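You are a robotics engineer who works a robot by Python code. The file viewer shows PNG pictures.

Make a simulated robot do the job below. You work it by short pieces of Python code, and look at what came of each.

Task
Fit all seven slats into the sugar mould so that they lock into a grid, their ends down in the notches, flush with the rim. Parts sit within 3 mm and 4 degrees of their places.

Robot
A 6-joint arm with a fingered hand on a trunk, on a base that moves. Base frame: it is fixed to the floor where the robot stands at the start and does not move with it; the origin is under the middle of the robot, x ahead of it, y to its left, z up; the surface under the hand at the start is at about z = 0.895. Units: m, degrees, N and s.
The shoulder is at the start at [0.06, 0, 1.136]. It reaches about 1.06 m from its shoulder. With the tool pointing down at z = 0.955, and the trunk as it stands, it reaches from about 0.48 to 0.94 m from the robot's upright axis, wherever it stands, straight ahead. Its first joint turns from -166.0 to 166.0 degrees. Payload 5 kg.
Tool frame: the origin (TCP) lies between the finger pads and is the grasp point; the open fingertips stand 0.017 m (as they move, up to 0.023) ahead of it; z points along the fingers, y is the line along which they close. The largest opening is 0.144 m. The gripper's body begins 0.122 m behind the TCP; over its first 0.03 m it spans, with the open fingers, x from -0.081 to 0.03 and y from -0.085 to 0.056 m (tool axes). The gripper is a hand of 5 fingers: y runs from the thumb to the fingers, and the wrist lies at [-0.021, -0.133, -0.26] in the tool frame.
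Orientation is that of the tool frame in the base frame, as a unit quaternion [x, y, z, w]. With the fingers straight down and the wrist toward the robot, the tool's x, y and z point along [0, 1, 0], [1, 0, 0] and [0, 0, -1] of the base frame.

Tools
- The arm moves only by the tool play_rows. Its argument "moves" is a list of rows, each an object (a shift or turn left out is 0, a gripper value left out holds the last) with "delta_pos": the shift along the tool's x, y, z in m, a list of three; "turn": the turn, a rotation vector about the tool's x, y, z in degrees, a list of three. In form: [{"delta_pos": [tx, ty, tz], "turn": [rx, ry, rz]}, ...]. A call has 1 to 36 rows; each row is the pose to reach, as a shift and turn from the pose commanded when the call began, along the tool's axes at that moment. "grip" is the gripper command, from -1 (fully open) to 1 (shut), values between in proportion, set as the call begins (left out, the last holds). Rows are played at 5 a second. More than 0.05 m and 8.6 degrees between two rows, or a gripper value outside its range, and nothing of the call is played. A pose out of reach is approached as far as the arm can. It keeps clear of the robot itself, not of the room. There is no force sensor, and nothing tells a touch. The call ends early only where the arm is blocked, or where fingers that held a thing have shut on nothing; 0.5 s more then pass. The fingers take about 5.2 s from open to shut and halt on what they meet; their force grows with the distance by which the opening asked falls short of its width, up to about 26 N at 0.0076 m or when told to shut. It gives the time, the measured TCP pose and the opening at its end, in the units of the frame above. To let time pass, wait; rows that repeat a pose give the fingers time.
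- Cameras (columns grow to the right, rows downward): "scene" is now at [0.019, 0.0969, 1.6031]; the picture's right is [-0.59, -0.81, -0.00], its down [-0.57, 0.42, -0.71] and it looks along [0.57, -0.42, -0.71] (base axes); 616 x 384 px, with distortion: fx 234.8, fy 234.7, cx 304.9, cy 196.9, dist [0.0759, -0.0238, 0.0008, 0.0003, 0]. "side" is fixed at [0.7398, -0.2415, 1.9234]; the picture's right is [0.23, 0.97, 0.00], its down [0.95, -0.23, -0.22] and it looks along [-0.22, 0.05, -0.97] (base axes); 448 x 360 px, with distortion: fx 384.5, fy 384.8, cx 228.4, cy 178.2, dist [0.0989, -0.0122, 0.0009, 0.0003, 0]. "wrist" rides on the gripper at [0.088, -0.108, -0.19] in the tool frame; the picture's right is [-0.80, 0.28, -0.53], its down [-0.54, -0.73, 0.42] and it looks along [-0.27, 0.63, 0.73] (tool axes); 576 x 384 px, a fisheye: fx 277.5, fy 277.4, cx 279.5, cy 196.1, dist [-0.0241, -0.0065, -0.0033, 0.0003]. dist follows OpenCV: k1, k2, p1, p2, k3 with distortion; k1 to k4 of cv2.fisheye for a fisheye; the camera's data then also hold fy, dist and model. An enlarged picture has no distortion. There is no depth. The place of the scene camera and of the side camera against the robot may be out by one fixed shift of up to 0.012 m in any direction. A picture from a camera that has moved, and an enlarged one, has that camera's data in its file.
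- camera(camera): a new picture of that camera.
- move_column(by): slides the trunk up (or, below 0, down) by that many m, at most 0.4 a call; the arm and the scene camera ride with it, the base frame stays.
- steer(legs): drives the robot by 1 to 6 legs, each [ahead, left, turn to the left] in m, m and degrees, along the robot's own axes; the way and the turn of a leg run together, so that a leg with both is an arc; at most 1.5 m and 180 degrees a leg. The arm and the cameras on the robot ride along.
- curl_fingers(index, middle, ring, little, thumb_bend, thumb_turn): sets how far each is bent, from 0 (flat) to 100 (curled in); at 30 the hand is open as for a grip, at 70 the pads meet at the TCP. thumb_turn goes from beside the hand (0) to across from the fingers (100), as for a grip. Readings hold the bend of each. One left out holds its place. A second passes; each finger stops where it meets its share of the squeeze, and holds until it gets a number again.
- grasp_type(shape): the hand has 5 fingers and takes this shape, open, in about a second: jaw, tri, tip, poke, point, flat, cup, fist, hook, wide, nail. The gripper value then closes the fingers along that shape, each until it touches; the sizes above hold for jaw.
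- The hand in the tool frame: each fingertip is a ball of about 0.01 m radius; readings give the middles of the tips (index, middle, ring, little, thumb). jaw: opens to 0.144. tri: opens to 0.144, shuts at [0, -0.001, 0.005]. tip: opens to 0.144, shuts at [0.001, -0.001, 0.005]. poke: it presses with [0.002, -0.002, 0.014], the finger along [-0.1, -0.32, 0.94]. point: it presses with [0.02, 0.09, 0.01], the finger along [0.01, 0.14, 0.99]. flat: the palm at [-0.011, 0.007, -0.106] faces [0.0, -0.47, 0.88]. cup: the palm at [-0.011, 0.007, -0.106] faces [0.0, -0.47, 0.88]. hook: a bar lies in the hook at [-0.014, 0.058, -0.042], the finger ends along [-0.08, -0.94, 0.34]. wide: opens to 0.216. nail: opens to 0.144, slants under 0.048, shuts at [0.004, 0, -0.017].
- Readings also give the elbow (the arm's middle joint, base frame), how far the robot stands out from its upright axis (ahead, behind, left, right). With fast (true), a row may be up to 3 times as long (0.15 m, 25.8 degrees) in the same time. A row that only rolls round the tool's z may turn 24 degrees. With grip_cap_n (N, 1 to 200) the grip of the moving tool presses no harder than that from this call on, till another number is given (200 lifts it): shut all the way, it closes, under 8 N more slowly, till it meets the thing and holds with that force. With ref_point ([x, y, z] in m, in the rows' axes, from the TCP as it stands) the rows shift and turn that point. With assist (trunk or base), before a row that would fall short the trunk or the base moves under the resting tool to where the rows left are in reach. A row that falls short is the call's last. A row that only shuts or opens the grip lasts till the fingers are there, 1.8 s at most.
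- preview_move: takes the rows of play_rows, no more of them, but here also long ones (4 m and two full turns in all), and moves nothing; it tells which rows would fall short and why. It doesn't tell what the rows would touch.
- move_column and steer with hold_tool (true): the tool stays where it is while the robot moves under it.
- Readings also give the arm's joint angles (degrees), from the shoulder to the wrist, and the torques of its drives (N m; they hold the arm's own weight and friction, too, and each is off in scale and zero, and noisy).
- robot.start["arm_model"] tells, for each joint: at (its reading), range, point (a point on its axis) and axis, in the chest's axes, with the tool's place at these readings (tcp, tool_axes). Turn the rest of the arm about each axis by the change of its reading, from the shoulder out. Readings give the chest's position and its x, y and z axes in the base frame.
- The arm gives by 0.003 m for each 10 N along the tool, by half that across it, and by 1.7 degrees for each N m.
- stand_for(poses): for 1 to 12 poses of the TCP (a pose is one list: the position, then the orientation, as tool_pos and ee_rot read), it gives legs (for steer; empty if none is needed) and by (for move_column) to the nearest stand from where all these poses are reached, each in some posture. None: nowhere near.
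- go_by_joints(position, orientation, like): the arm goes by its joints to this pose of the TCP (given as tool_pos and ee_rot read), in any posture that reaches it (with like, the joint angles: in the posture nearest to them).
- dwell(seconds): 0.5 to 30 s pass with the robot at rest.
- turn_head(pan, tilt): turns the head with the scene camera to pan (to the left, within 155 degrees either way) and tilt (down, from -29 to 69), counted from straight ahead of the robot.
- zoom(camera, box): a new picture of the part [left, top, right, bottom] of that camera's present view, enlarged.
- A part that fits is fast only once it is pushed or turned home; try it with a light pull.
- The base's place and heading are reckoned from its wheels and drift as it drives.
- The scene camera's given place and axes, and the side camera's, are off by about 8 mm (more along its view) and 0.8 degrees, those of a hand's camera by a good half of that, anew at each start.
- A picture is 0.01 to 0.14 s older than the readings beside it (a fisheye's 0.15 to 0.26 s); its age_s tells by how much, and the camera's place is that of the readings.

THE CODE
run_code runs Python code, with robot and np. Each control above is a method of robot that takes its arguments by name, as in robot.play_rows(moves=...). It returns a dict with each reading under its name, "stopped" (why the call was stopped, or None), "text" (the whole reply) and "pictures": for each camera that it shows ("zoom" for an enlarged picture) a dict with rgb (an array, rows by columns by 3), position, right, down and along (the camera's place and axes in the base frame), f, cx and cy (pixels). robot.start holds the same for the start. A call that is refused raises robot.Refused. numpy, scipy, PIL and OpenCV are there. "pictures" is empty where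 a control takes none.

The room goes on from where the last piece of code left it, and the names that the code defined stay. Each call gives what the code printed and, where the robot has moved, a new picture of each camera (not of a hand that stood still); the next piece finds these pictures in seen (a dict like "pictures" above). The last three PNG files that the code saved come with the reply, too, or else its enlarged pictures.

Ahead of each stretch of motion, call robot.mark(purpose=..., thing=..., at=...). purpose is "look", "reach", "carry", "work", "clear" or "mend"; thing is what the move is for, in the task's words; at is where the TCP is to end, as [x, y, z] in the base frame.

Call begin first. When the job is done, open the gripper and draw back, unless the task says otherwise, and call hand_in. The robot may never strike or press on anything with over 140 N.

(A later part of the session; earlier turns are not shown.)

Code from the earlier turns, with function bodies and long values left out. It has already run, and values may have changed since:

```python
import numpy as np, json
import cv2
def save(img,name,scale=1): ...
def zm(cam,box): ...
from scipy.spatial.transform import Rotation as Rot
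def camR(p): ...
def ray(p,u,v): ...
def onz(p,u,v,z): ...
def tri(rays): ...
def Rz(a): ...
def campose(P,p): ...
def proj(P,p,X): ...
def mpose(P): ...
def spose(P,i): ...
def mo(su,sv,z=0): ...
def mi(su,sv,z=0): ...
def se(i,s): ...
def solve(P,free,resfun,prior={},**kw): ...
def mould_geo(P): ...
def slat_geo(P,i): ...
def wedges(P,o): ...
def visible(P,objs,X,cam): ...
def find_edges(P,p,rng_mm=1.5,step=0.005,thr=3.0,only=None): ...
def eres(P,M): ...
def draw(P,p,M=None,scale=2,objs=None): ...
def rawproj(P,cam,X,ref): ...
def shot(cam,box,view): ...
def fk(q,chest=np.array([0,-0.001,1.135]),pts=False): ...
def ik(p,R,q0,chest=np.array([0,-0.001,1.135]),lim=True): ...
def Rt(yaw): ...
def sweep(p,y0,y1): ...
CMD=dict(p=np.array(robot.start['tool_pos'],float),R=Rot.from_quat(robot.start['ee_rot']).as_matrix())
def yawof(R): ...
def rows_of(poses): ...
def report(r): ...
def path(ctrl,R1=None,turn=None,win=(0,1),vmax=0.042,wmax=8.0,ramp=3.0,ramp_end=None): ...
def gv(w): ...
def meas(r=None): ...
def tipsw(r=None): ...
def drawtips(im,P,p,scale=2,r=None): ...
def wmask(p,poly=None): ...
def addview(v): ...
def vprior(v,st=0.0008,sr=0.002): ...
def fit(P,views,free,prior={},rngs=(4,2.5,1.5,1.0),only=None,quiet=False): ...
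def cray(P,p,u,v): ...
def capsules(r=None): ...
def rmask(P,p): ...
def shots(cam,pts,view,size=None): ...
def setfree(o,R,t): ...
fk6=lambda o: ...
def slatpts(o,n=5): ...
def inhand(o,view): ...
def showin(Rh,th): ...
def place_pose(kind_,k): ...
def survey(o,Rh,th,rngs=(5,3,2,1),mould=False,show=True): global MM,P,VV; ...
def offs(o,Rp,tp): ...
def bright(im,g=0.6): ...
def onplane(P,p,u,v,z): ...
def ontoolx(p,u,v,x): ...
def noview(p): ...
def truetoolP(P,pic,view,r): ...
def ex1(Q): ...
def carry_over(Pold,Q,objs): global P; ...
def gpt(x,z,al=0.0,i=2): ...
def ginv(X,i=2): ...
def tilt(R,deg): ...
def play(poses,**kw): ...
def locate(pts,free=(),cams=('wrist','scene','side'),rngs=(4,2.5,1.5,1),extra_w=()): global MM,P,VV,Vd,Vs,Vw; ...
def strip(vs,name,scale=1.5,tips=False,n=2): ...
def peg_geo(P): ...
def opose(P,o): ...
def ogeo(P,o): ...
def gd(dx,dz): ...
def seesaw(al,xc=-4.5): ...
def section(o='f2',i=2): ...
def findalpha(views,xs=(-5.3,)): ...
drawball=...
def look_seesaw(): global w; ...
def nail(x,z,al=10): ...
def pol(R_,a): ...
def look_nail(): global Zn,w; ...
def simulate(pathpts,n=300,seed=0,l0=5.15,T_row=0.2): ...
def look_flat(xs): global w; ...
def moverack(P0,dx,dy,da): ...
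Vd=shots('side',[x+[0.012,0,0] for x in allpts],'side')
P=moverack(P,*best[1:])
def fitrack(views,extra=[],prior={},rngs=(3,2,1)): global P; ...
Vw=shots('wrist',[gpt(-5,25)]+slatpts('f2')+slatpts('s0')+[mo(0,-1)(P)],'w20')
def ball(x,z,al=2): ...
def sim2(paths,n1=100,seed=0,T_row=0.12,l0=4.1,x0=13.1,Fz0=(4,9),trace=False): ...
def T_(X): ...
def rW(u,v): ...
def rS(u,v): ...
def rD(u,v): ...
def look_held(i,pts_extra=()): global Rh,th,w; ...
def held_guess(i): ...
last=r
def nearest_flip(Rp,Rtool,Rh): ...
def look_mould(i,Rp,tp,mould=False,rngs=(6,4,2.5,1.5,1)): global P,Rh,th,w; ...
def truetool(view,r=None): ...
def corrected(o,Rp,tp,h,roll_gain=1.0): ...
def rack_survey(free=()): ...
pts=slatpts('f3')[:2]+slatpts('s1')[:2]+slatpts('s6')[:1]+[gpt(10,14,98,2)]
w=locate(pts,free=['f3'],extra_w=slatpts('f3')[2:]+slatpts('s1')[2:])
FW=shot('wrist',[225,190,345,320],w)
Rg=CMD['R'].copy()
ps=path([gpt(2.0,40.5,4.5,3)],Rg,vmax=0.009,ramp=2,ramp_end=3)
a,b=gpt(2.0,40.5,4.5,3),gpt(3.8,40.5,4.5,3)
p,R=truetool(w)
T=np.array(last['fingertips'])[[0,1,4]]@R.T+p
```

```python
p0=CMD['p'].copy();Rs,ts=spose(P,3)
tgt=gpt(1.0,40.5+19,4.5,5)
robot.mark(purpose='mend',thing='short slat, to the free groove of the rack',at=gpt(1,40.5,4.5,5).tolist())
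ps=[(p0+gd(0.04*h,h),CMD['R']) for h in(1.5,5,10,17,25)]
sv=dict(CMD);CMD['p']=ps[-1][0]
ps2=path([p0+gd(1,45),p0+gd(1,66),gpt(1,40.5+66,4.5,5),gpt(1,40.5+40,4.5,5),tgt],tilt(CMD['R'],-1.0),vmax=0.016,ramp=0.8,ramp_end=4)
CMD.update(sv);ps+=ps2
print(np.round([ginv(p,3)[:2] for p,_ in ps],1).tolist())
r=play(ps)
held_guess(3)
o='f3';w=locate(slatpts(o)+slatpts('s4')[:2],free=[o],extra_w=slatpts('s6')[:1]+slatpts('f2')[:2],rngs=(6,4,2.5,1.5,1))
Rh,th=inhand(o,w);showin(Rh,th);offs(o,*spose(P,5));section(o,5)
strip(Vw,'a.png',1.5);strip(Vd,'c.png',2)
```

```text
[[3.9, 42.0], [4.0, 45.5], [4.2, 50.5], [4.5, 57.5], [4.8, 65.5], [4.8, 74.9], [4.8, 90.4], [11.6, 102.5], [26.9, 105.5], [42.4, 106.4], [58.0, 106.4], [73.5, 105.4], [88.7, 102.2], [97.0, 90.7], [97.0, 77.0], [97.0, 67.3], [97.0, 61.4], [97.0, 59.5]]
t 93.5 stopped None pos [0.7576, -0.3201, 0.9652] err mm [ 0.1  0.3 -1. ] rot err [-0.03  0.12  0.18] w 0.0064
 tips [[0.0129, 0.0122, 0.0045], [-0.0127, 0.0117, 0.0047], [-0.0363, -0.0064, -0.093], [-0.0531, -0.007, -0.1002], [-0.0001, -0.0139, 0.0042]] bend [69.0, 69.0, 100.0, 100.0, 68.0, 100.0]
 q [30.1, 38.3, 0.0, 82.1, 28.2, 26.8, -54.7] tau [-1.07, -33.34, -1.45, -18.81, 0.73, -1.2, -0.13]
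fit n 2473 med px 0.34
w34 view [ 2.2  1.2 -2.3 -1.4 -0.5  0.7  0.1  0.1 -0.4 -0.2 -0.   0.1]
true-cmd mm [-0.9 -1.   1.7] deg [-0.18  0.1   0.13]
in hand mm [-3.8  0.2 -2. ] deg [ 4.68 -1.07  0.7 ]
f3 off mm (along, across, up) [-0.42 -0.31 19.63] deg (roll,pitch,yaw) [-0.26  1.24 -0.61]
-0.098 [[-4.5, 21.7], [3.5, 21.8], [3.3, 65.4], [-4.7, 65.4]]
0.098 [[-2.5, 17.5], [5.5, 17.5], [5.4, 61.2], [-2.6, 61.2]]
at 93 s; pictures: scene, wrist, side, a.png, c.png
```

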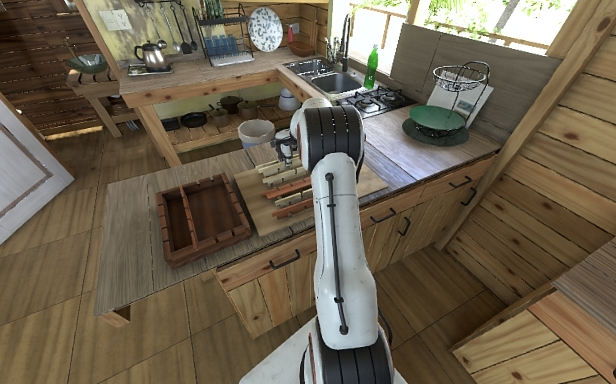

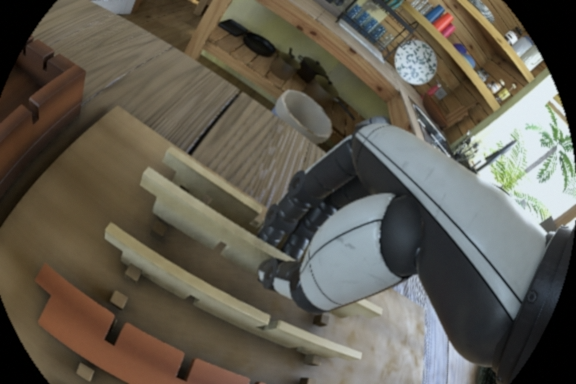

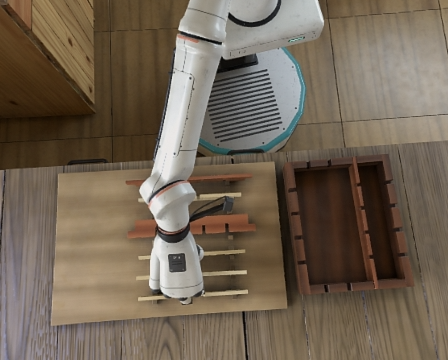

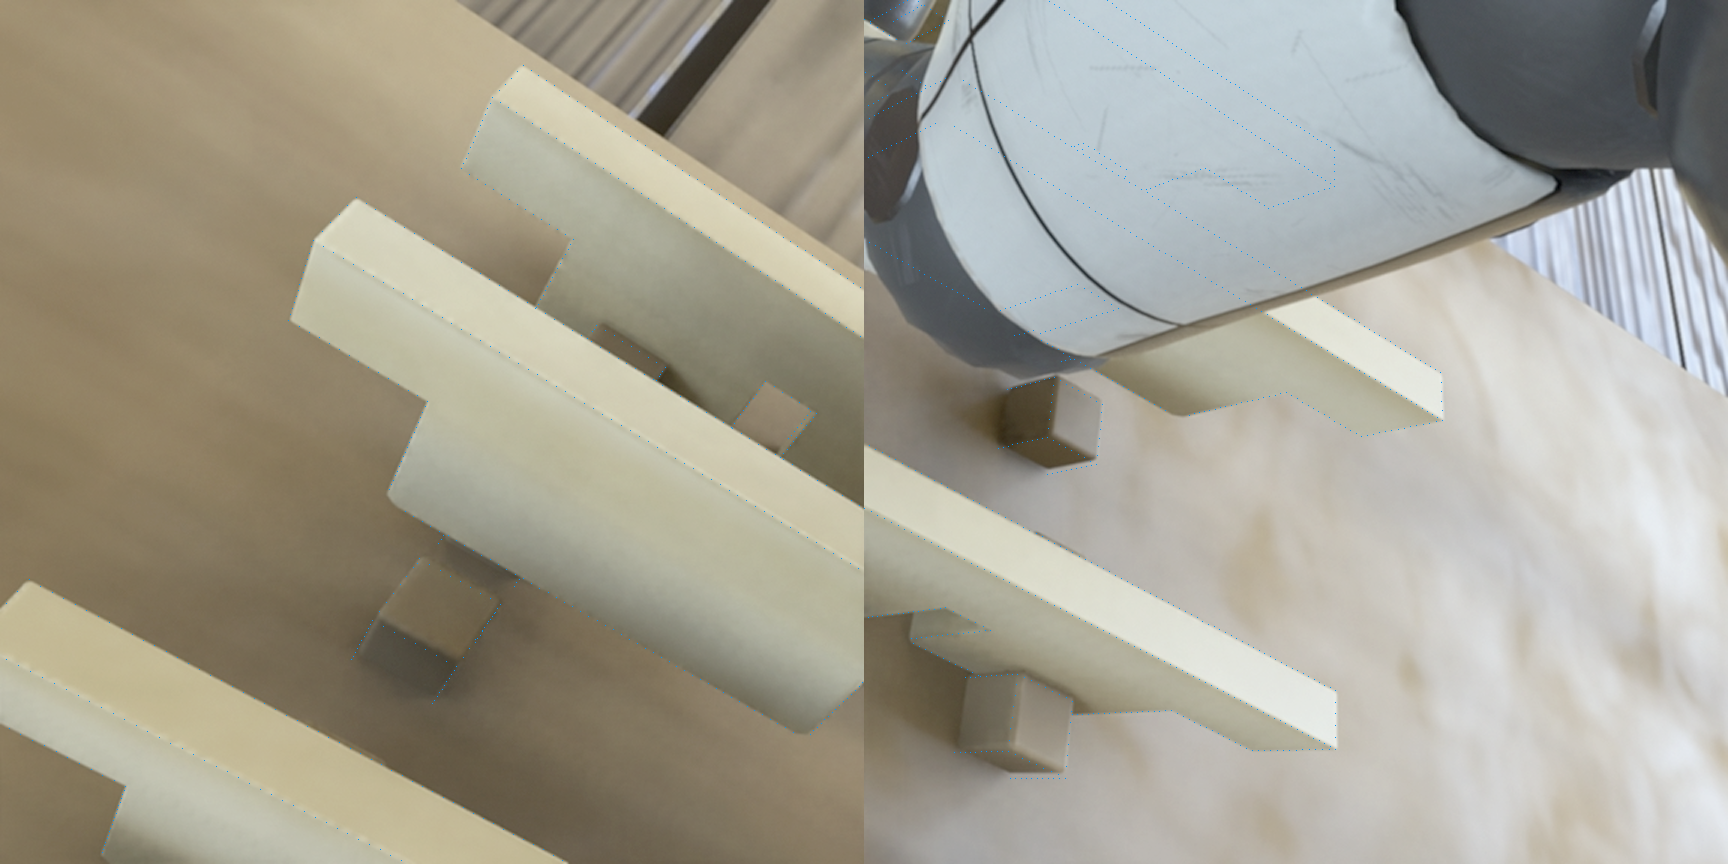

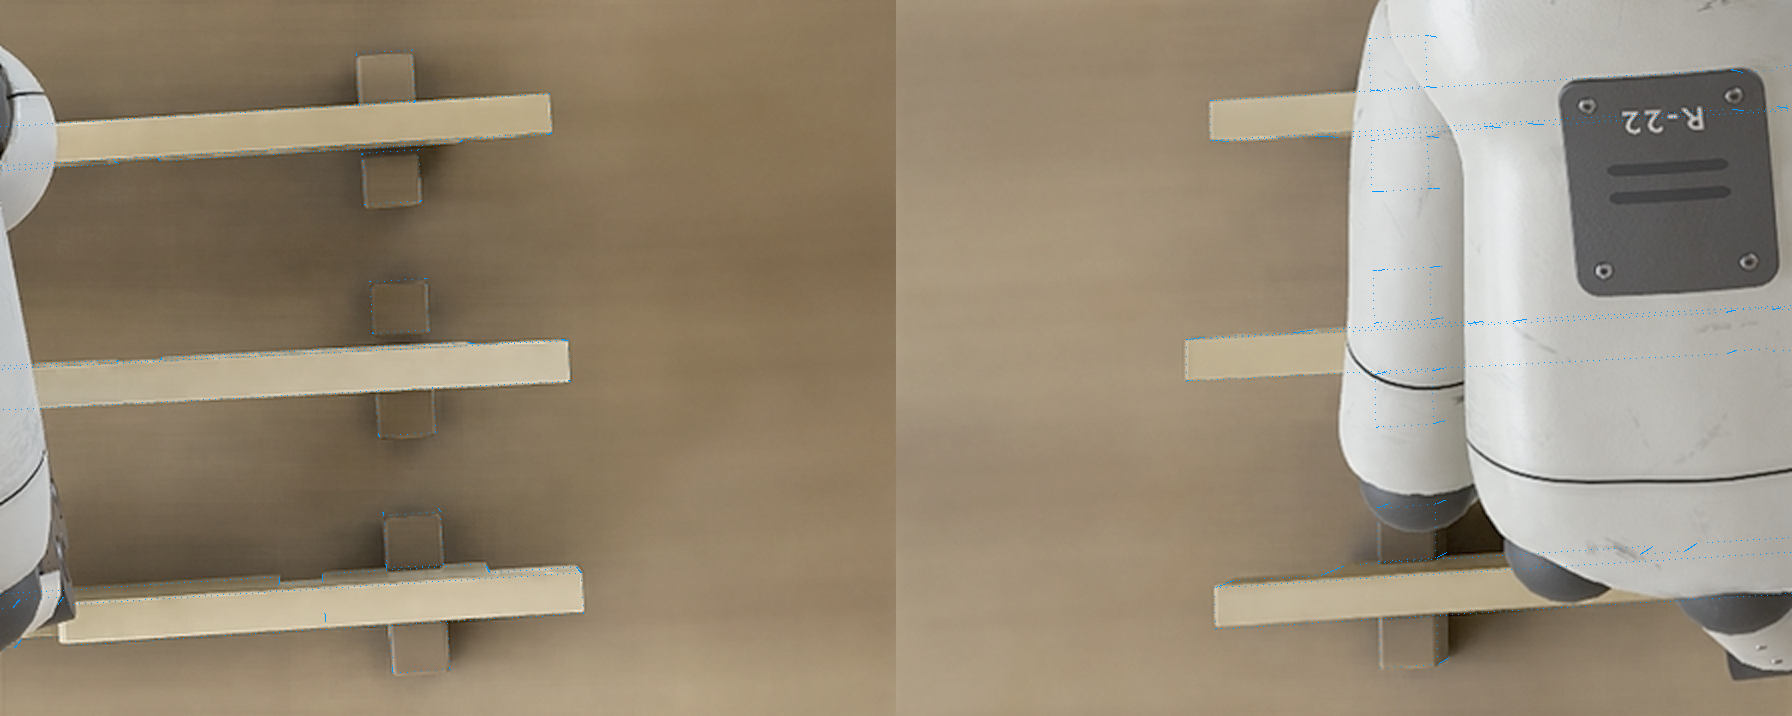

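```python
Rp,tp=spose(P,5)
pa_,Ra_=corrected('f3',Rp,tp,0)
r=play([(pa_+[0,0,h/1000],Ra_) for h in(18.5,16.5,14,10.5,6.5,3,0.7,-0.2)])
held_guess(3)
o='f3';w=locate(slatpts(o)+slatpts('s4')[:2],free=[o],extra_w=slatpts('s6')[:1]+slatpts('f2')[:2],rngs=(6,4,2.5,1.5,1))
Rh,th=inhand(o,w);showin(Rh,th);offs(o,*spose(P,5));section(o,5)
strip(Vw,'a.png',1.5)
```

```text
t 95.3 stopped None pos [0.7576, -0.3205, 0.9507] err mm [ 0.4 -0.7  4.2] rot err [-0.35 -0.16 -0.14] w 0.0066
 tips [[0.0127, 0.0129, 0.005], [-0.0127, 0.0117, 0.0047], [-0.0363, -0.0064, -0.093], [-0.0531, -0.007, -0.1002], [-0.0002, -0.0121, 0.0037]] bend [68.0, 69.0, 100.0, 100.0, 68.0, 100.0]
 q [30.6, 39.9, 0.0, 82.1, 32.9, 26.6, -59.4] tau [-0.06, -30.86, -0.16, -15.66, 0.33, -0.68, -0.32]
fit n 2504 med px 0.34
w35 view [ 2.1 -0.6 -1.4  0.3 -0.5  0.1 -0.1  0.3 -0.6 -0.3 -0.1 -0.2]
true-cmd mm [-0.9 -1.5  5.3] deg [-0.36 -0.12 -0.05]
in hand mm [-3.   1.  -6.4] deg [ 5.64 -4.85  1.25]
f3 off mm (along, across, up) [ 0.3  -0.51  7.75] deg (roll,pitch,yaw) [ 0.71  3.88 -0.89]
-0.098 [[-5.5, 14.5], [2.5, 14.4], [3.0, 58.0], [-5.0, 58.1]]
0.098 [[-2.6, 1.3], [5.4, 1.2], [6.0, 44.7], [-2.0, 44.8]]
at 95 s; pictures: scene, wrist, side, a.png
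```

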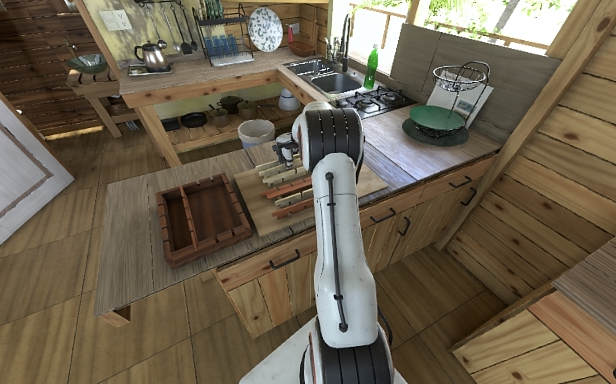

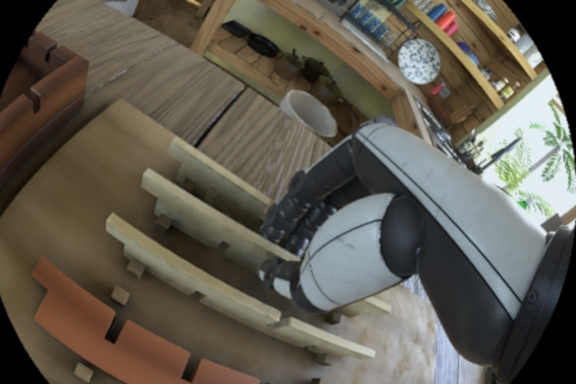

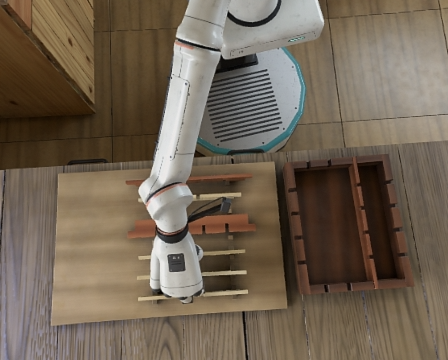

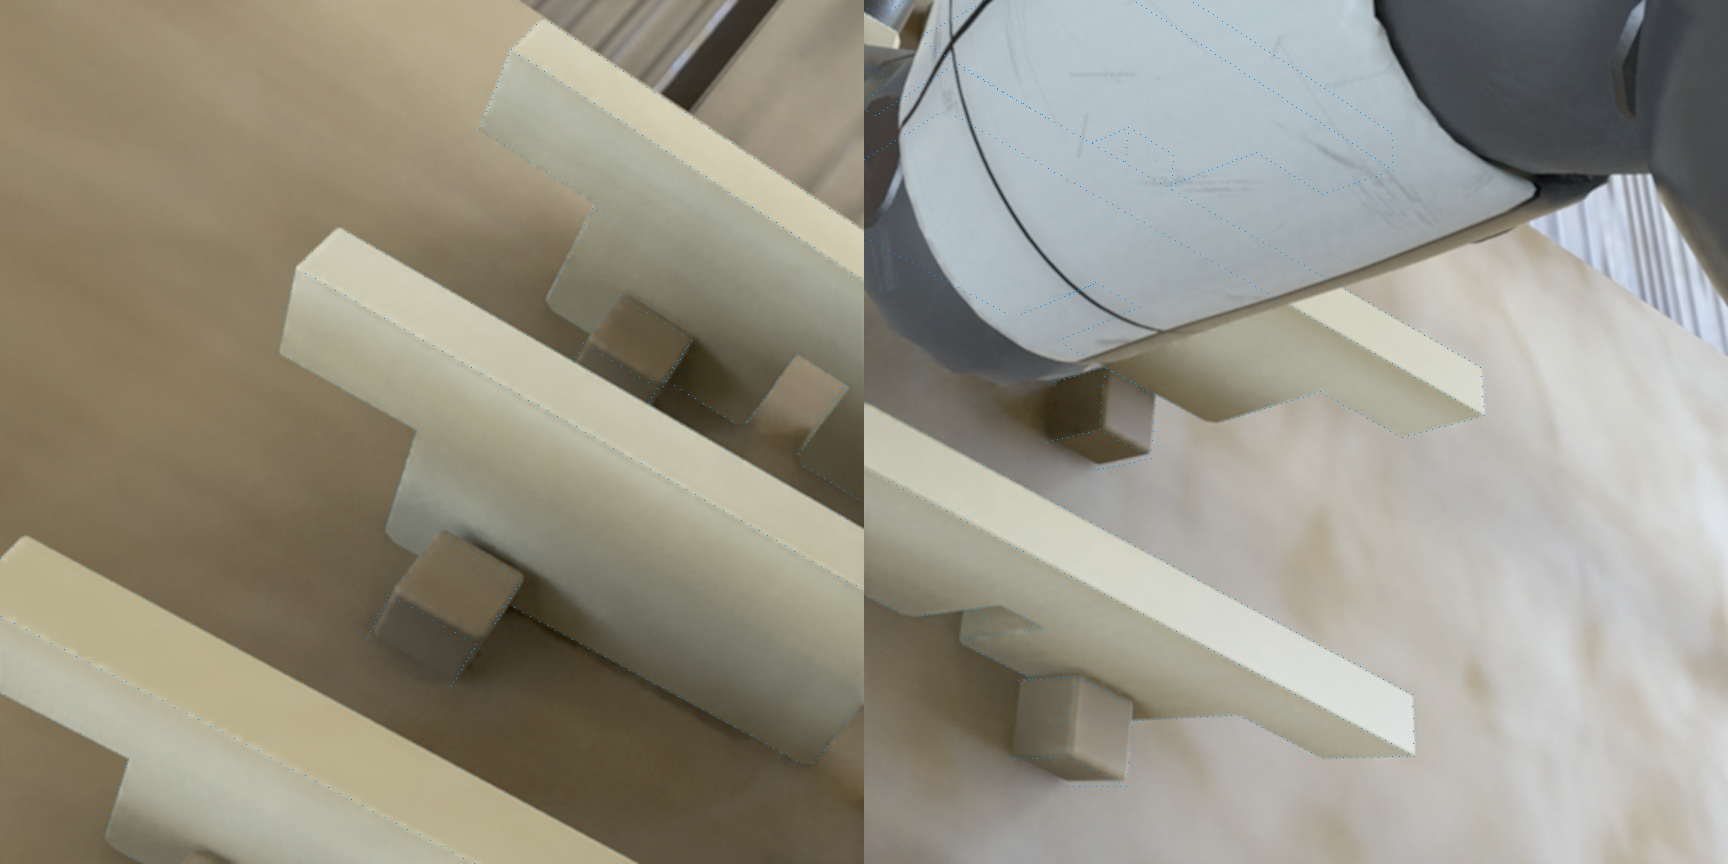

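```python
p0=CMD['p'].copy();R0_=CMD['R'].copy()
Rn=Rz(np.radians(1.0))@R0_
r=play([(p0+[0,0,0.003],R0_),(p0+[0,0,0.0058],R0_),(p0+[0,0,0.006],Rz(np.radians(0.5))@R0_),(p0+[0,0,0.006],Rn)])
def look_rack(i,g,rngs=(6,4,2.5,1.5,1)):
    global w,Rh,th
    held_guess(i);o=f'f{i}'
    w=locate(slatpts(o)+slatpts('s4')[:2],free=[o],extra_w=slatpts('s6')[:1]+slatpts('f2')[:2],rngs=rngs)
    Rh,th=inhand(o,w);showin(Rh,th);offs(o,*spose(P,g));section(o,g)
    strip(Vw,'a.png',1.5)
look_rack(3,5);strip(Vd,'c.png',2)
```

```text
t 96.4 stopped None pos [0.7571, -0.3195, 0.9532] err mm [-0.1  0.3  0.7] rot err [-0.13  0.06 -0.23] w 0.0063
 tips [[0.0127, 0.0129, 0.005], [-0.0136, 0.0133, 0.0048], [-0.0363, -0.0064, -0.093], [-0.0531, -0.007, -0.1002], [-0.0012, -0.0121, 0.0042]] bend [68.0, 69.0, 100.0, 100.0, 68.0, 100.0]
 q [30.7, 39.8, 0.0, 81.4, 32.0, 28.1, -59.8] tau [-0.02, -34.36, -0.26, -17.55, 0.83, -0.87, -0.14]
fit n 2553 med px 0.34
w36 view [-0.2 -1.2 -0.7  3.3 -3.8 -4.5 -0.   0.3 -0.5 -0.3 -0.1  0. ]
true-cmd mm [-0.3 -0.7  1.9] deg [-0.24  0.06 -0.5 ]
in hand mm [-3.1  1.1 -7. ] deg [ 5.   -4.38  0.28]
f3 off mm (along, across, up) [ 1.06 -1.05 11.  ] deg (roll,pitch,yaw) [0.25 3.37 0.64]
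-0.098 [[-2.0, 16.9], [6.0, 16.8], [6.2, 60.4], [-1.8, 60.5]]
0.098 [[-4.2, 5.3], [3.8, 5.3], [3.9, 48.9], [-4.1, 48.9]]
at 96 s; pictures: scene, wrist, side, a.png, c.png
```

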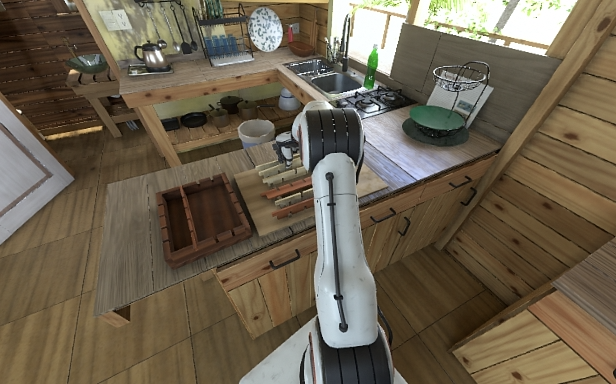

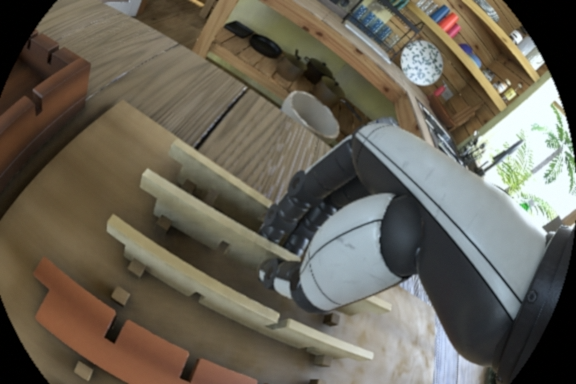

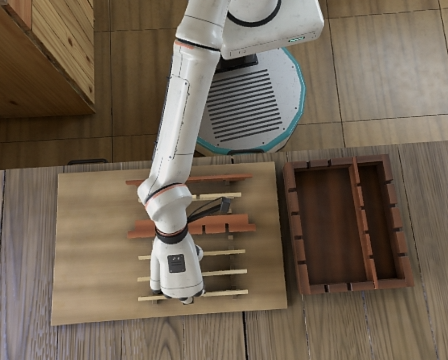

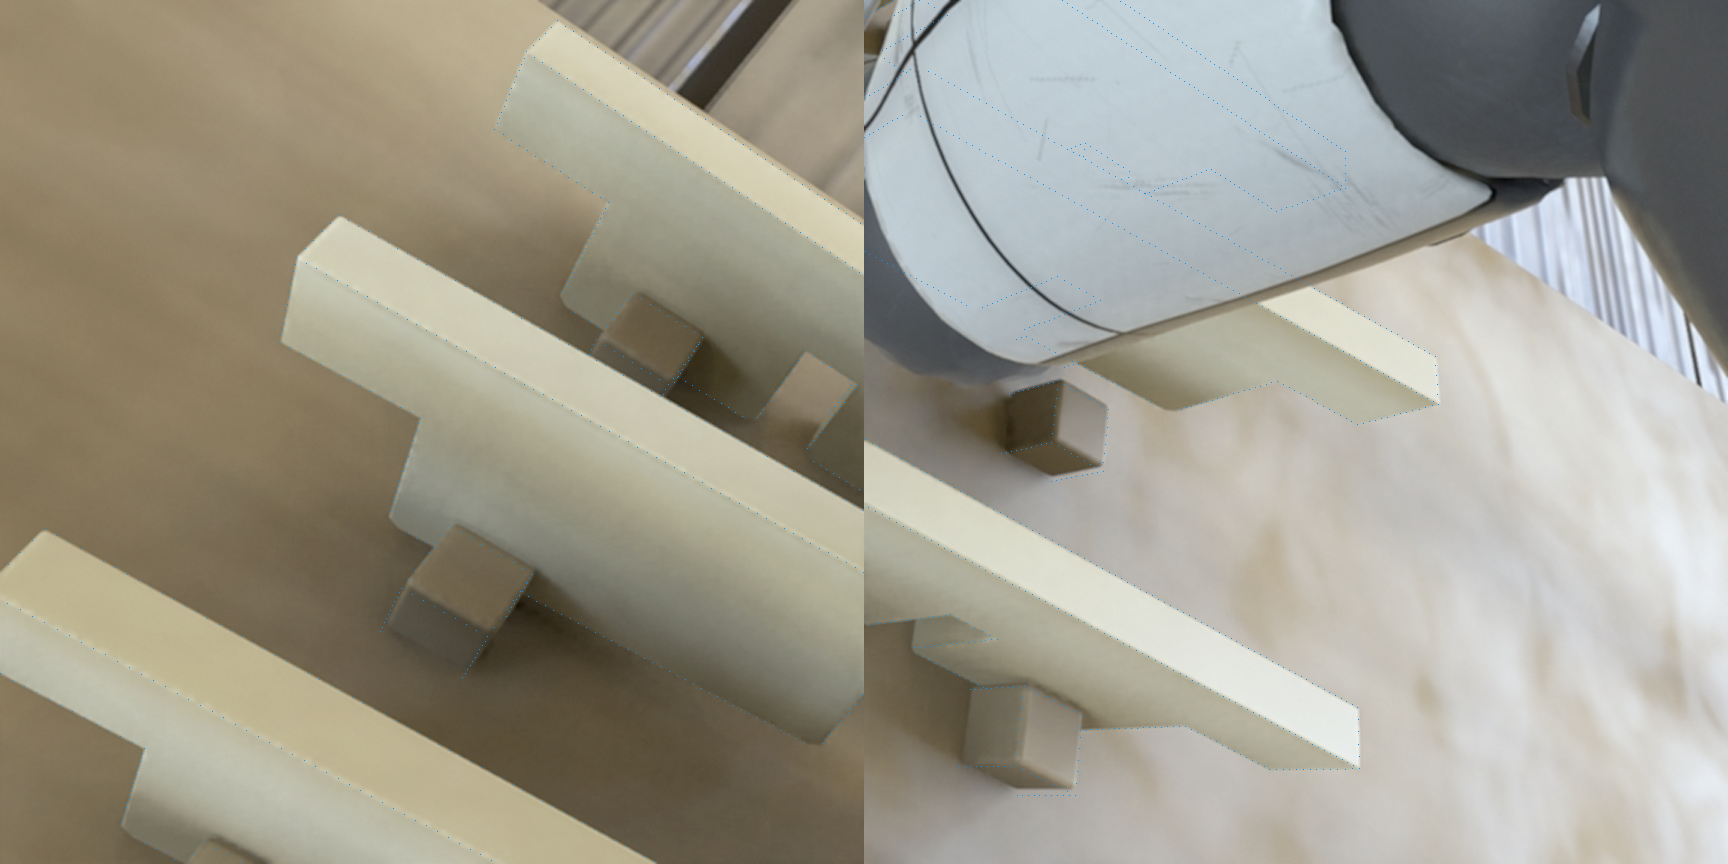

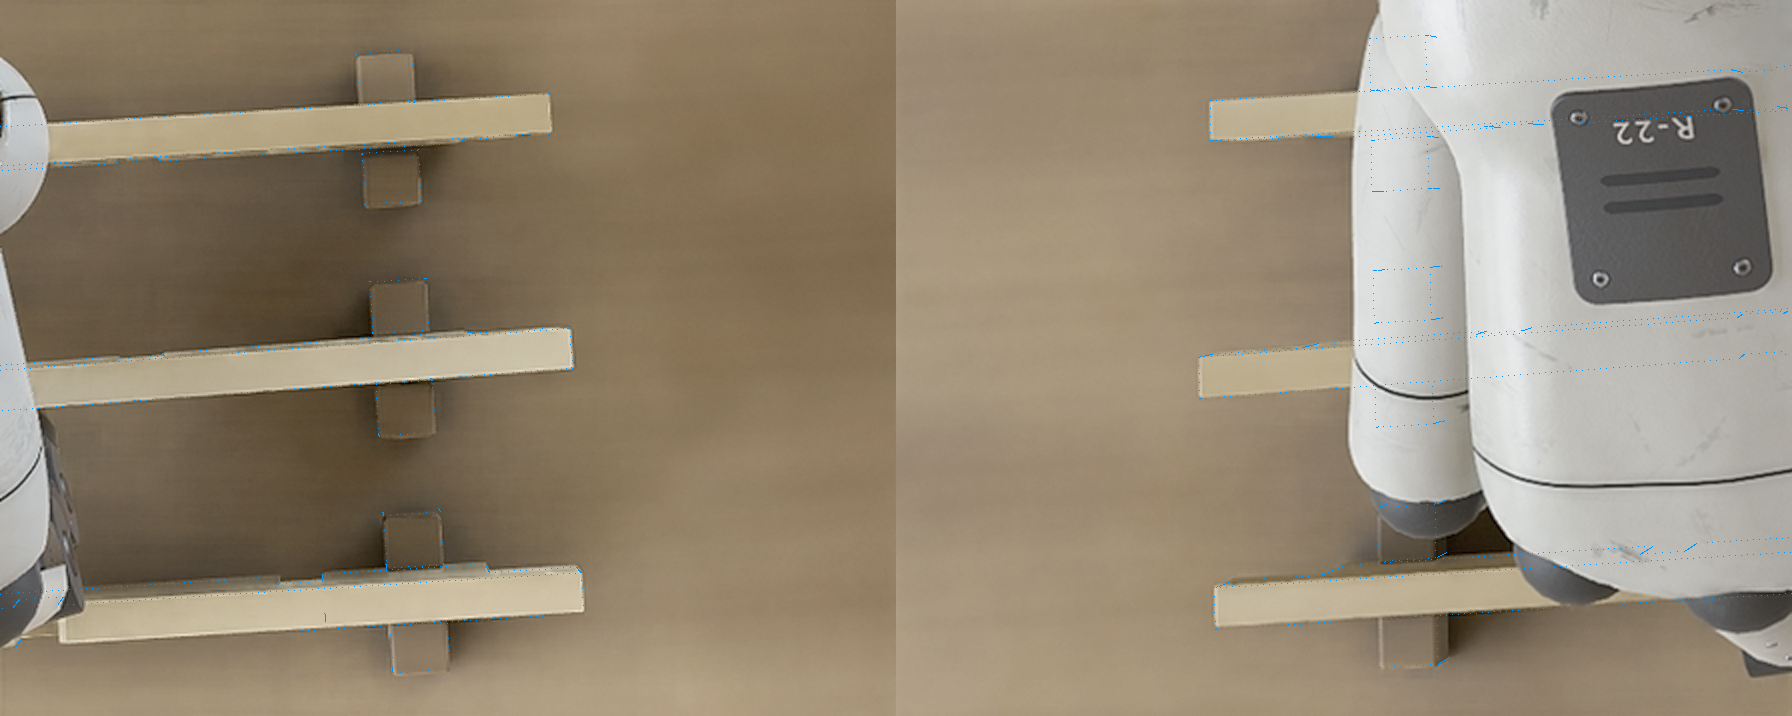

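```python
Rp,tp=spose(P,5)
Rq=Rp@Rot.from_rotvec([0,np.radians(3.0),0]).as_matrix()
pa_,Ra_=corrected('f3',Rq,tp+Rp[:,0]*0.001,0.0102)
r=play([(pa_,Ra_),(pa_,Ra_)])
look_rack(3,5)
```

```text
t 97.0 stopped None pos [0.7561, -0.3196, 0.9527] err mm [-0.2  0.   1. ] rot err [ 0.05  0.19 -0.15] w 0.0062
 tips [[0.0127, 0.0129, 0.005], [-0.0136, 0.0133, 0.0048], [-0.0363, -0.0064, -0.093], [-0.0531, -0.007, -0.1002], [-0.0012, -0.0131, 0.004]] bend [69.0, 69.0, 100.0, 100.0, 68.0, 100.0]
 q [30.9, 39.8, 0.0, 81.9, 33.3, 27.8, -60.2] tau [-0.72, -34.33, -1.1, -18.4, 0.65, -0.92, -0.14]
fit n 2560 med px 0.36
w37 view [ 0.8 -0.1  0.1 -1.9  0.3  1.8  0.   0.2 -0.4 -0.2 -0.1 -0.1]
true-cmd mm [-0.5 -1.1  1.2] deg [-0.04  0.23  0.02]
in hand mm [-3.   1.  -7.1] deg [ 4.78 -4.35  0.75]
f3 off mm (along, across, up) [0.66 0.21 9.62] deg (roll,pitch,yaw) [-0.03  2.78  0.06]
-0.098 [[-4.1, 14.4], [3.9, 14.4], [3.9, 58.1], [-4.1, 58.0]]
0.098 [[-4.3, 4.9], [3.7, 4.9], [3.7, 48.5], [-4.3, 48.5]]
at 97 s; pictures: scene, wrist, side, a.png
```

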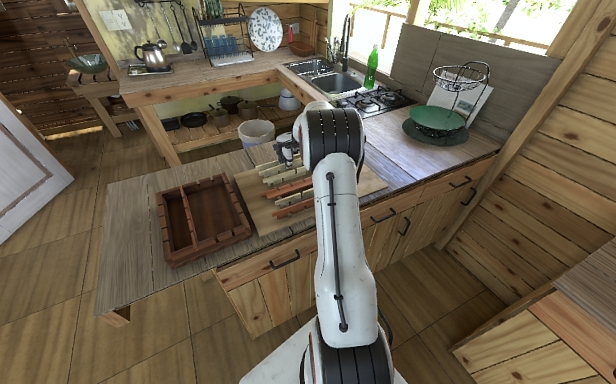

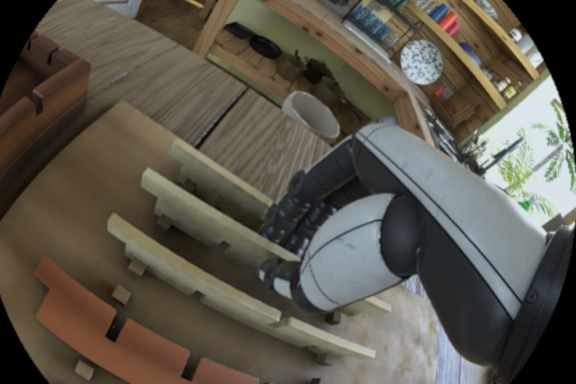

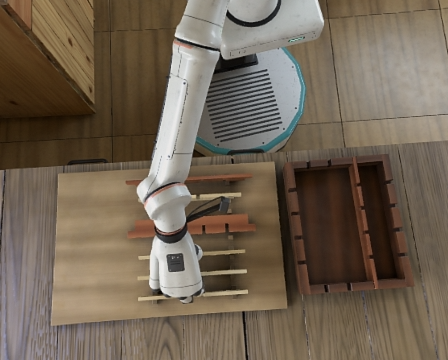

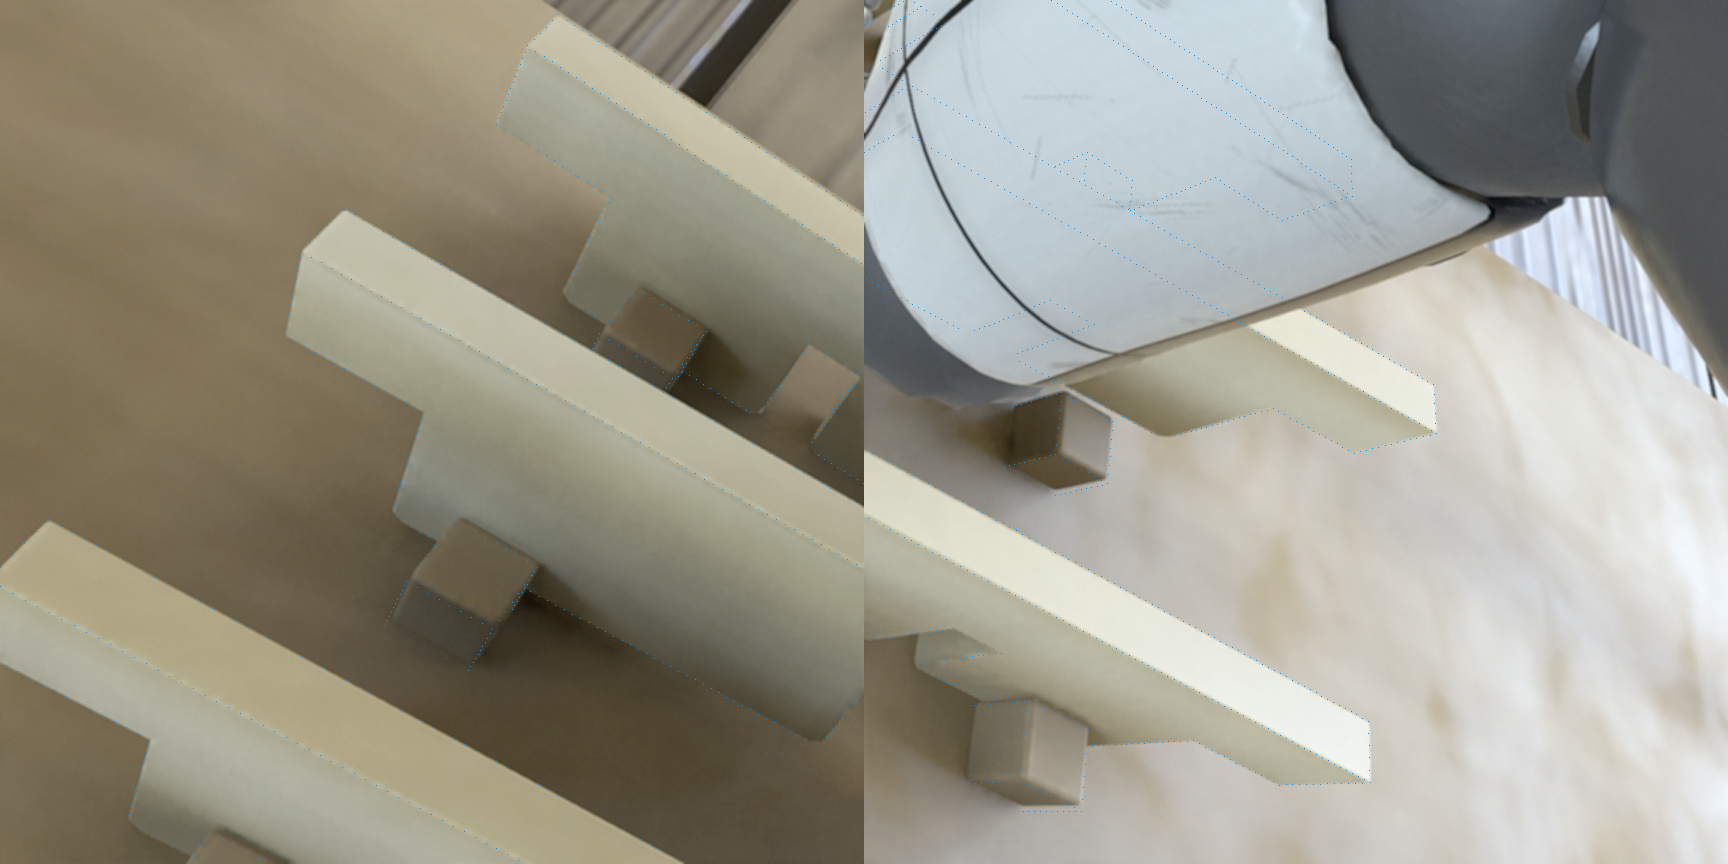

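```python
pa_,Ra_=corrected('f3',Rp,tp+Rp[:,0]*0.0005,0.0003)
p0,R0_=CMD['p'].copy(),CMD['R'].copy();rv=Rot.from_matrix(R0_.T@Ra_).as_rotvec()
r=play([(p0+(pa_-p0)*a,R0_@Rot.from_rotvec(rv*b).as_matrix()) for a,b in((0.15,0.05),(0.35,0.25),(0.6,0.6),(0.85,0.9),(1,1))])
look_rack(3,5)
```

```text
t 98.3 stopped None pos [0.7558, -0.3195, 0.9419] err mm [-0.7 -0.  -0.7] rot err [ 0.1   0.02 -0.05] w 0.0062
 tips [[0.0124, 0.012, 0.0048], [-0.0136, 0.0133, 0.0048], [-0.0363, -0.0064, -0.093], [-0.0531, -0.007, -0.1002], [-0.0012, -0.0131, 0.004]] bend [69.0, 69.0, 100.0, 100.0, 69.0, 100.0]
 q [31.9, 41.2, 0.0, 81.1, 37.7, 29.8, -64.2] tau [0.46, -34.7, -0.11, -18.53, 0.9, -0.63, -0.16]
fit n 2566 med px 0.37
w38 view [ 0.2  0.8 -1.9  1.9 -1.5  3.9 -0.1  0.2 -0.5 -0.1 -0.2 -0.3]
true-cmd mm [-0.8 -0.7  2.1] deg [-0.21  0.23  0.01]
in hand mm [-3.2  0.4 -6.6] deg [ 2.51 -3.83  0.35]
f3 off mm (along, across, up) [0.76 0.94 0.67] deg (roll,pitch,yaw) [-2.31 -0.35  0.32]
-0.098 [[-2.6, -0.0], [5.4, 0.3], [3.6, 43.9], [-4.4, 43.6]]
0.098 [[-3.7, 1.1], [4.3, 1.4], [2.5, 45.1], [-5.5, 44.8]]
at 98 s; pictures: scene, wrist, side, a.png
```

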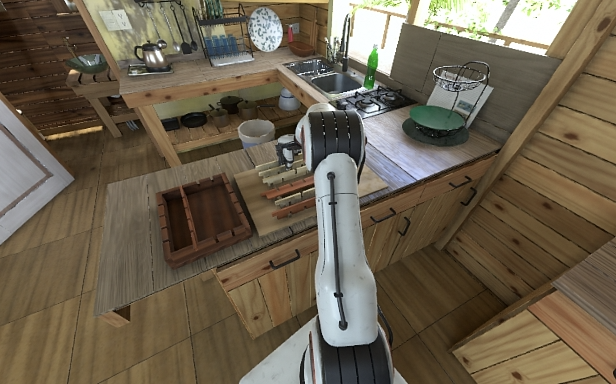

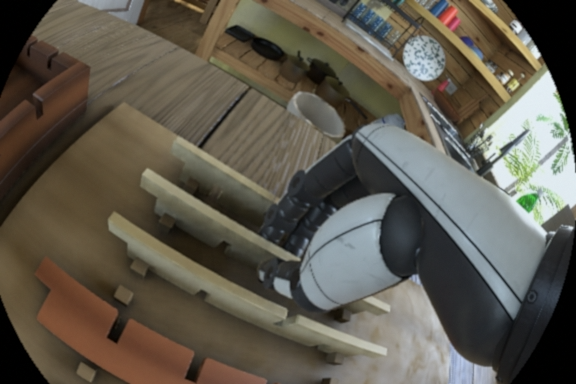

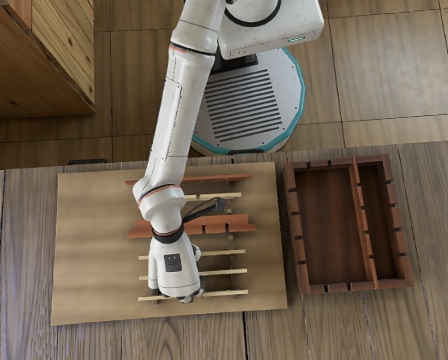

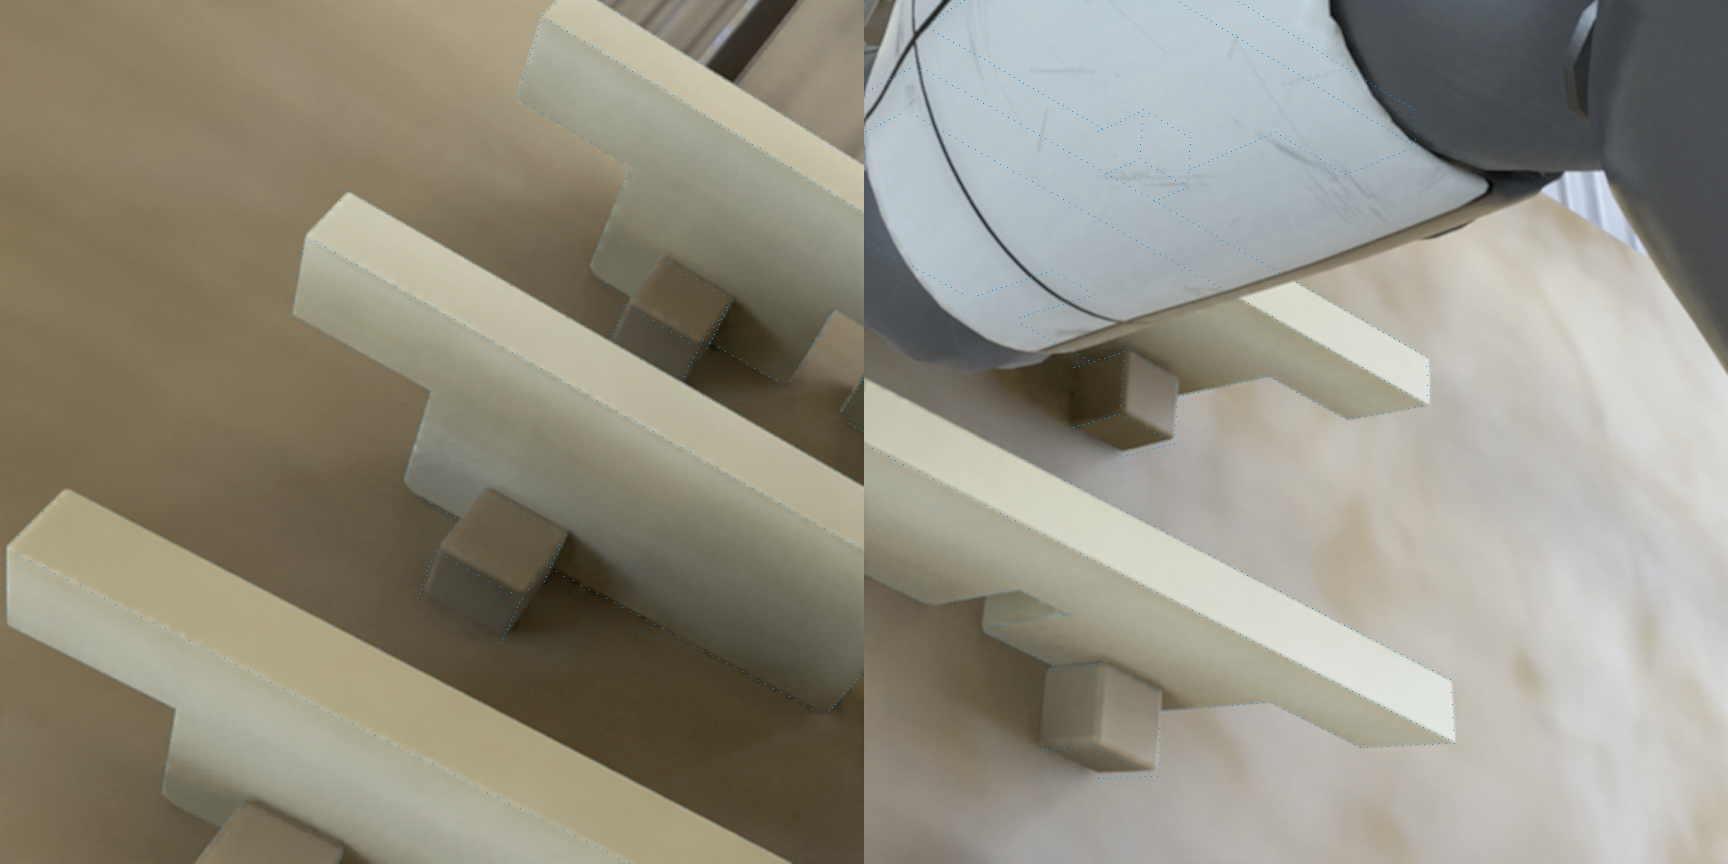

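```python
p0=CMD['p'].copy()
robot.mark(purpose='clear',thing='short slat parked in the rack',at=(p0+[0,0,0.035]).tolist())
r=play([(CMD['p']+gd(-0.7,0),CMD['R'])],grip=gv(0.015))
p0=CMD['p'].copy()
r=play([(p0+[0,0,h/1000],CMD['R']) for h in(5,16,28,34)])
Rg=tilt(Rt(np.degrees(P['f2a'])-90),-3)
hov=gpt(24,43.7+22,0,2)
robot.mark(purpose='mend',thing='fallen long slat',at=gpt(24,21,0,2).tolist())
ps=path([CMD['p']*0.7+hov*0.3+[0,0,0.012],hov+[0,0,0.016],hov],Rg,vmax=0.026,ramp=2,ramp_end=3)
print(np.round([ginv(p,2)[:2] for p,_ in ps],1).tolist())
r=play(ps,grip=gv(0.052))
```

```text
t 99.4 stopped None pos [0.7562, -0.3185, 0.9421] err mm [ 0.4  0.8 -0.5] rot err [ 0.1   0.02 -0.05] w 0.0132
 tips [[0.0133, 0.0156, 0.0044], [-0.0128, 0.0163, 0.0054], [-0.0363, -0.0068, -0.0918], [-0.0523, -0.0081, -0.0986], [-0.0013, -0.0171, 0.0048]] bend [67.0, 66.0, 100.0, 100.0, 67.0, 100.0]
 q [31.9, 41.1, 0.0, 81.4, 38.0, 29.7, -64.6] tau [-0.71, -33.81, 0.01, -17.41, 0.82, -0.52, -0.37]
t 100.7 stopped None pos [0.7562, -0.3195, 0.9774] err mm [ 0.4 -0.2  0.8] rot err [-0.06  0.04 -0.06] w 0.0154
 tips [[0.0129, 0.0175, 0.0052], [-0.0134, 0.0175, 0.004], [-0.0357, -0.0079, -0.081], [-0.051, -0.0117, -0.0881], [-0.0006, -0.019, 0.0039]] bend [66.0, 66.0, 96.0, 97.0, 66.0, 100.0]
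 q [31.9, 38.7, 0.0, 80.3, 32.6, 32.7, -60.1] tau [-0.86, -34.39, 0.65, -18.34, 0.85, -0.75, -0.11]
[[137.6, 71.5], [120.8, 75.5], [98.0, 79.1], [74.9, 80.9], [51.8, 80.8], [33.0, 77.0], [24.7, 69.5], [24.0, 65.7]]
t 102.7 stopped None pos [0.6376, -0.3037, 0.9748] err mm [-0.  -0.5  2.4] rot err [ 0.01 -0.17  0.09] w 0.0516
 tips [[0.0129, 0.0361, 0.0047], [-0.0128, 0.0367, 0.0044], [-0.0349, -0.0095, -0.0792], [-0.0519, -0.0104, -0.0868], [0.0003, -0.0368, 0.0034]] bend [55.0, 56.0, 95.0, 96.0, 56.0, 100.0]
 q [34.8, 22.6, 0.0, 105.2, 41.8, 24.5, -71.3] tau [0.2, -27.73, -0.52, -17.16, 0.68, -0.42, -0.03]
at 103 s; pictures: scene, wrist, side
```

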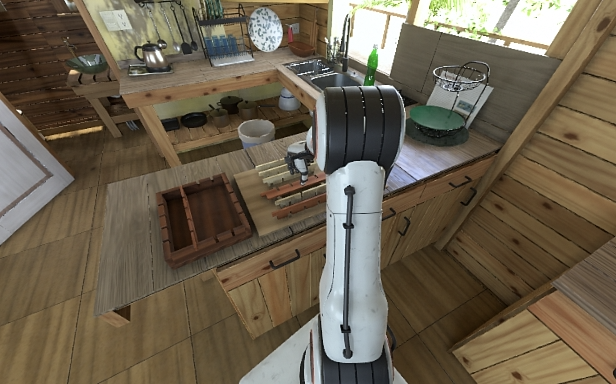

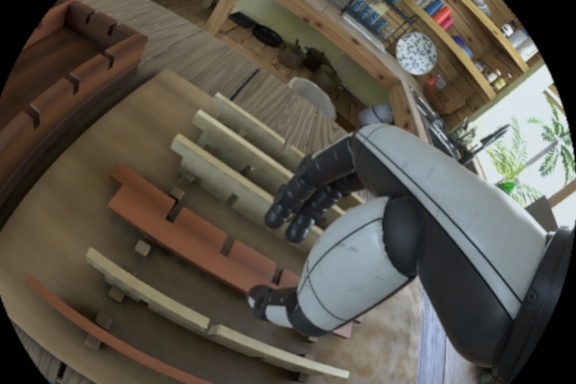

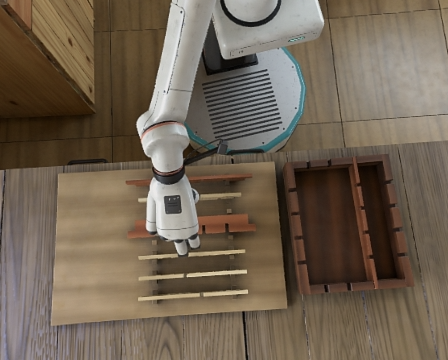

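```python
setfree('f3',*spose(P,5))
pts=slatpts('f2')[:2]+slatpts('s1')[:2]+slatpts('f3')[:2]
w=locate(pts,free=['f2','f3'],extra_w=slatpts('f2')[2:]+slatpts('s1')[2:])
p,R=truetool(w);T=np.array(last['fingertips'])[[0,1,4]]@R.T+p
print('tips in groove 2',np.round(ginv(T,2),1),'tcp',np.round(ginv(p,2),1));section('f2',2);offs('f2',*spose(P,2));section('f3',5)
def grid(im,p_,al,i,scale,xs,zs,dz=0):
    for x in xs:
        for z in zs:
            uv=proj(P,p_,gpt(x,z+dz,al,i))[0];c=tuple(int(a) for a in np.round((uv+.5)*scale))
            cv2.circle(im,c,2,(255,255,0),-1)
    return im
def outline(im,p_,poly,al,i,scale,dz=0,col=(255,0,0)):
    uv=proj(P,p_,np.array([gpt(x,z+dz,al,i) for x,z in poly]));cv2.polylines(im,[np.round((uv+.5)*scale).astype(np.int32)],True,col,1);return im
FW=shot('wrist',[215,150,395,340],w)
im=np.ascontiguousarray(drawball(FW,T,2));dz=ginv(p,2)[1]-20.5
box=lambda x0,x1,z0,z1:[(x0,z0),(x1,z0),(x1,z1),(x0,z1)]
for al,col in((-12.8,(255,0,0)),(12.9,(0,255,0))):
    outline(im,FW,box(92,100,0,43.7),al,2,2,dz,col)
outline(im,FW,box(-52,-44,0,43.7),0,2,2,dz,(255,255,0));outline(im,FW,box(1.7,45.4,14,22),0,2,2,dz,(255,255,0))
save(im,'a.png')
ref=robot.camera(camera='scene')['pictures']['scene'];u,v=rawproj(P,'scene',p,ref)[0]
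FS=shot('scene',[u-30,v-30,u+30,v+20],'sc'+w[1:]);im=np.ascontiguousarray(drawball(FS,T,2))
outline(im,FS,box(92,100,0,43.7),-12.8,2,2,dz);outline(im,FS,box(-52,-44,0,43.7),0,2,2,dz,(255,255,0));save(im,'b.png')
ref=robot.camera(camera='side')['pictures']['side'];u,v=rawproj(P,'side',p,ref)[0]
FD=shot('side',[u-40,v-25,u+40,v+40],'side');im=np.ascontiguousarray(drawball(FD,T,2));save(im,'c.png')
```

```text
fit n 3792 med px 0.26
w39 view [ 2.   1.  -1.4 -1.8 -2.7  0.1 -0.2 -0.1 -1.1  0.1 -0.4  0.3]
true-cmd mm [-0.7 -0.8  3.2] deg [-0.2  -0.3  -0.01]
tips in groove 2 [[ 59.8  66.3  12. ]
 [ 60.4  66.7 -13.7]
 [-13.1  63.4  -0.6]] tcp [23.5 68.9 -0.9]
-0.098 [[1.2, 22.0], [1.3, 14.0], [44.9, 14.3], [44.9, 22.3]]
0.098 [[1.5, 21.9], [1.5, 13.9], [45.2, 14.2], [45.2, 22.2]]
f2 off mm (along, across, up) [  0.04 -45.05 -25.43] deg (roll,pitch,yaw) [89.64 -0.03 -0.09]
-0.098 [[-2.2, -0.1], [5.8, 0.0], [5.1, 43.7], [-2.9, 43.6]]
0.098 [[-2.4, -0.0], [5.6, 0.1], [5.0, 43.8], [-3.0, 43.7]]
at 103 s; pictures: a.png, b.png, c.png
```

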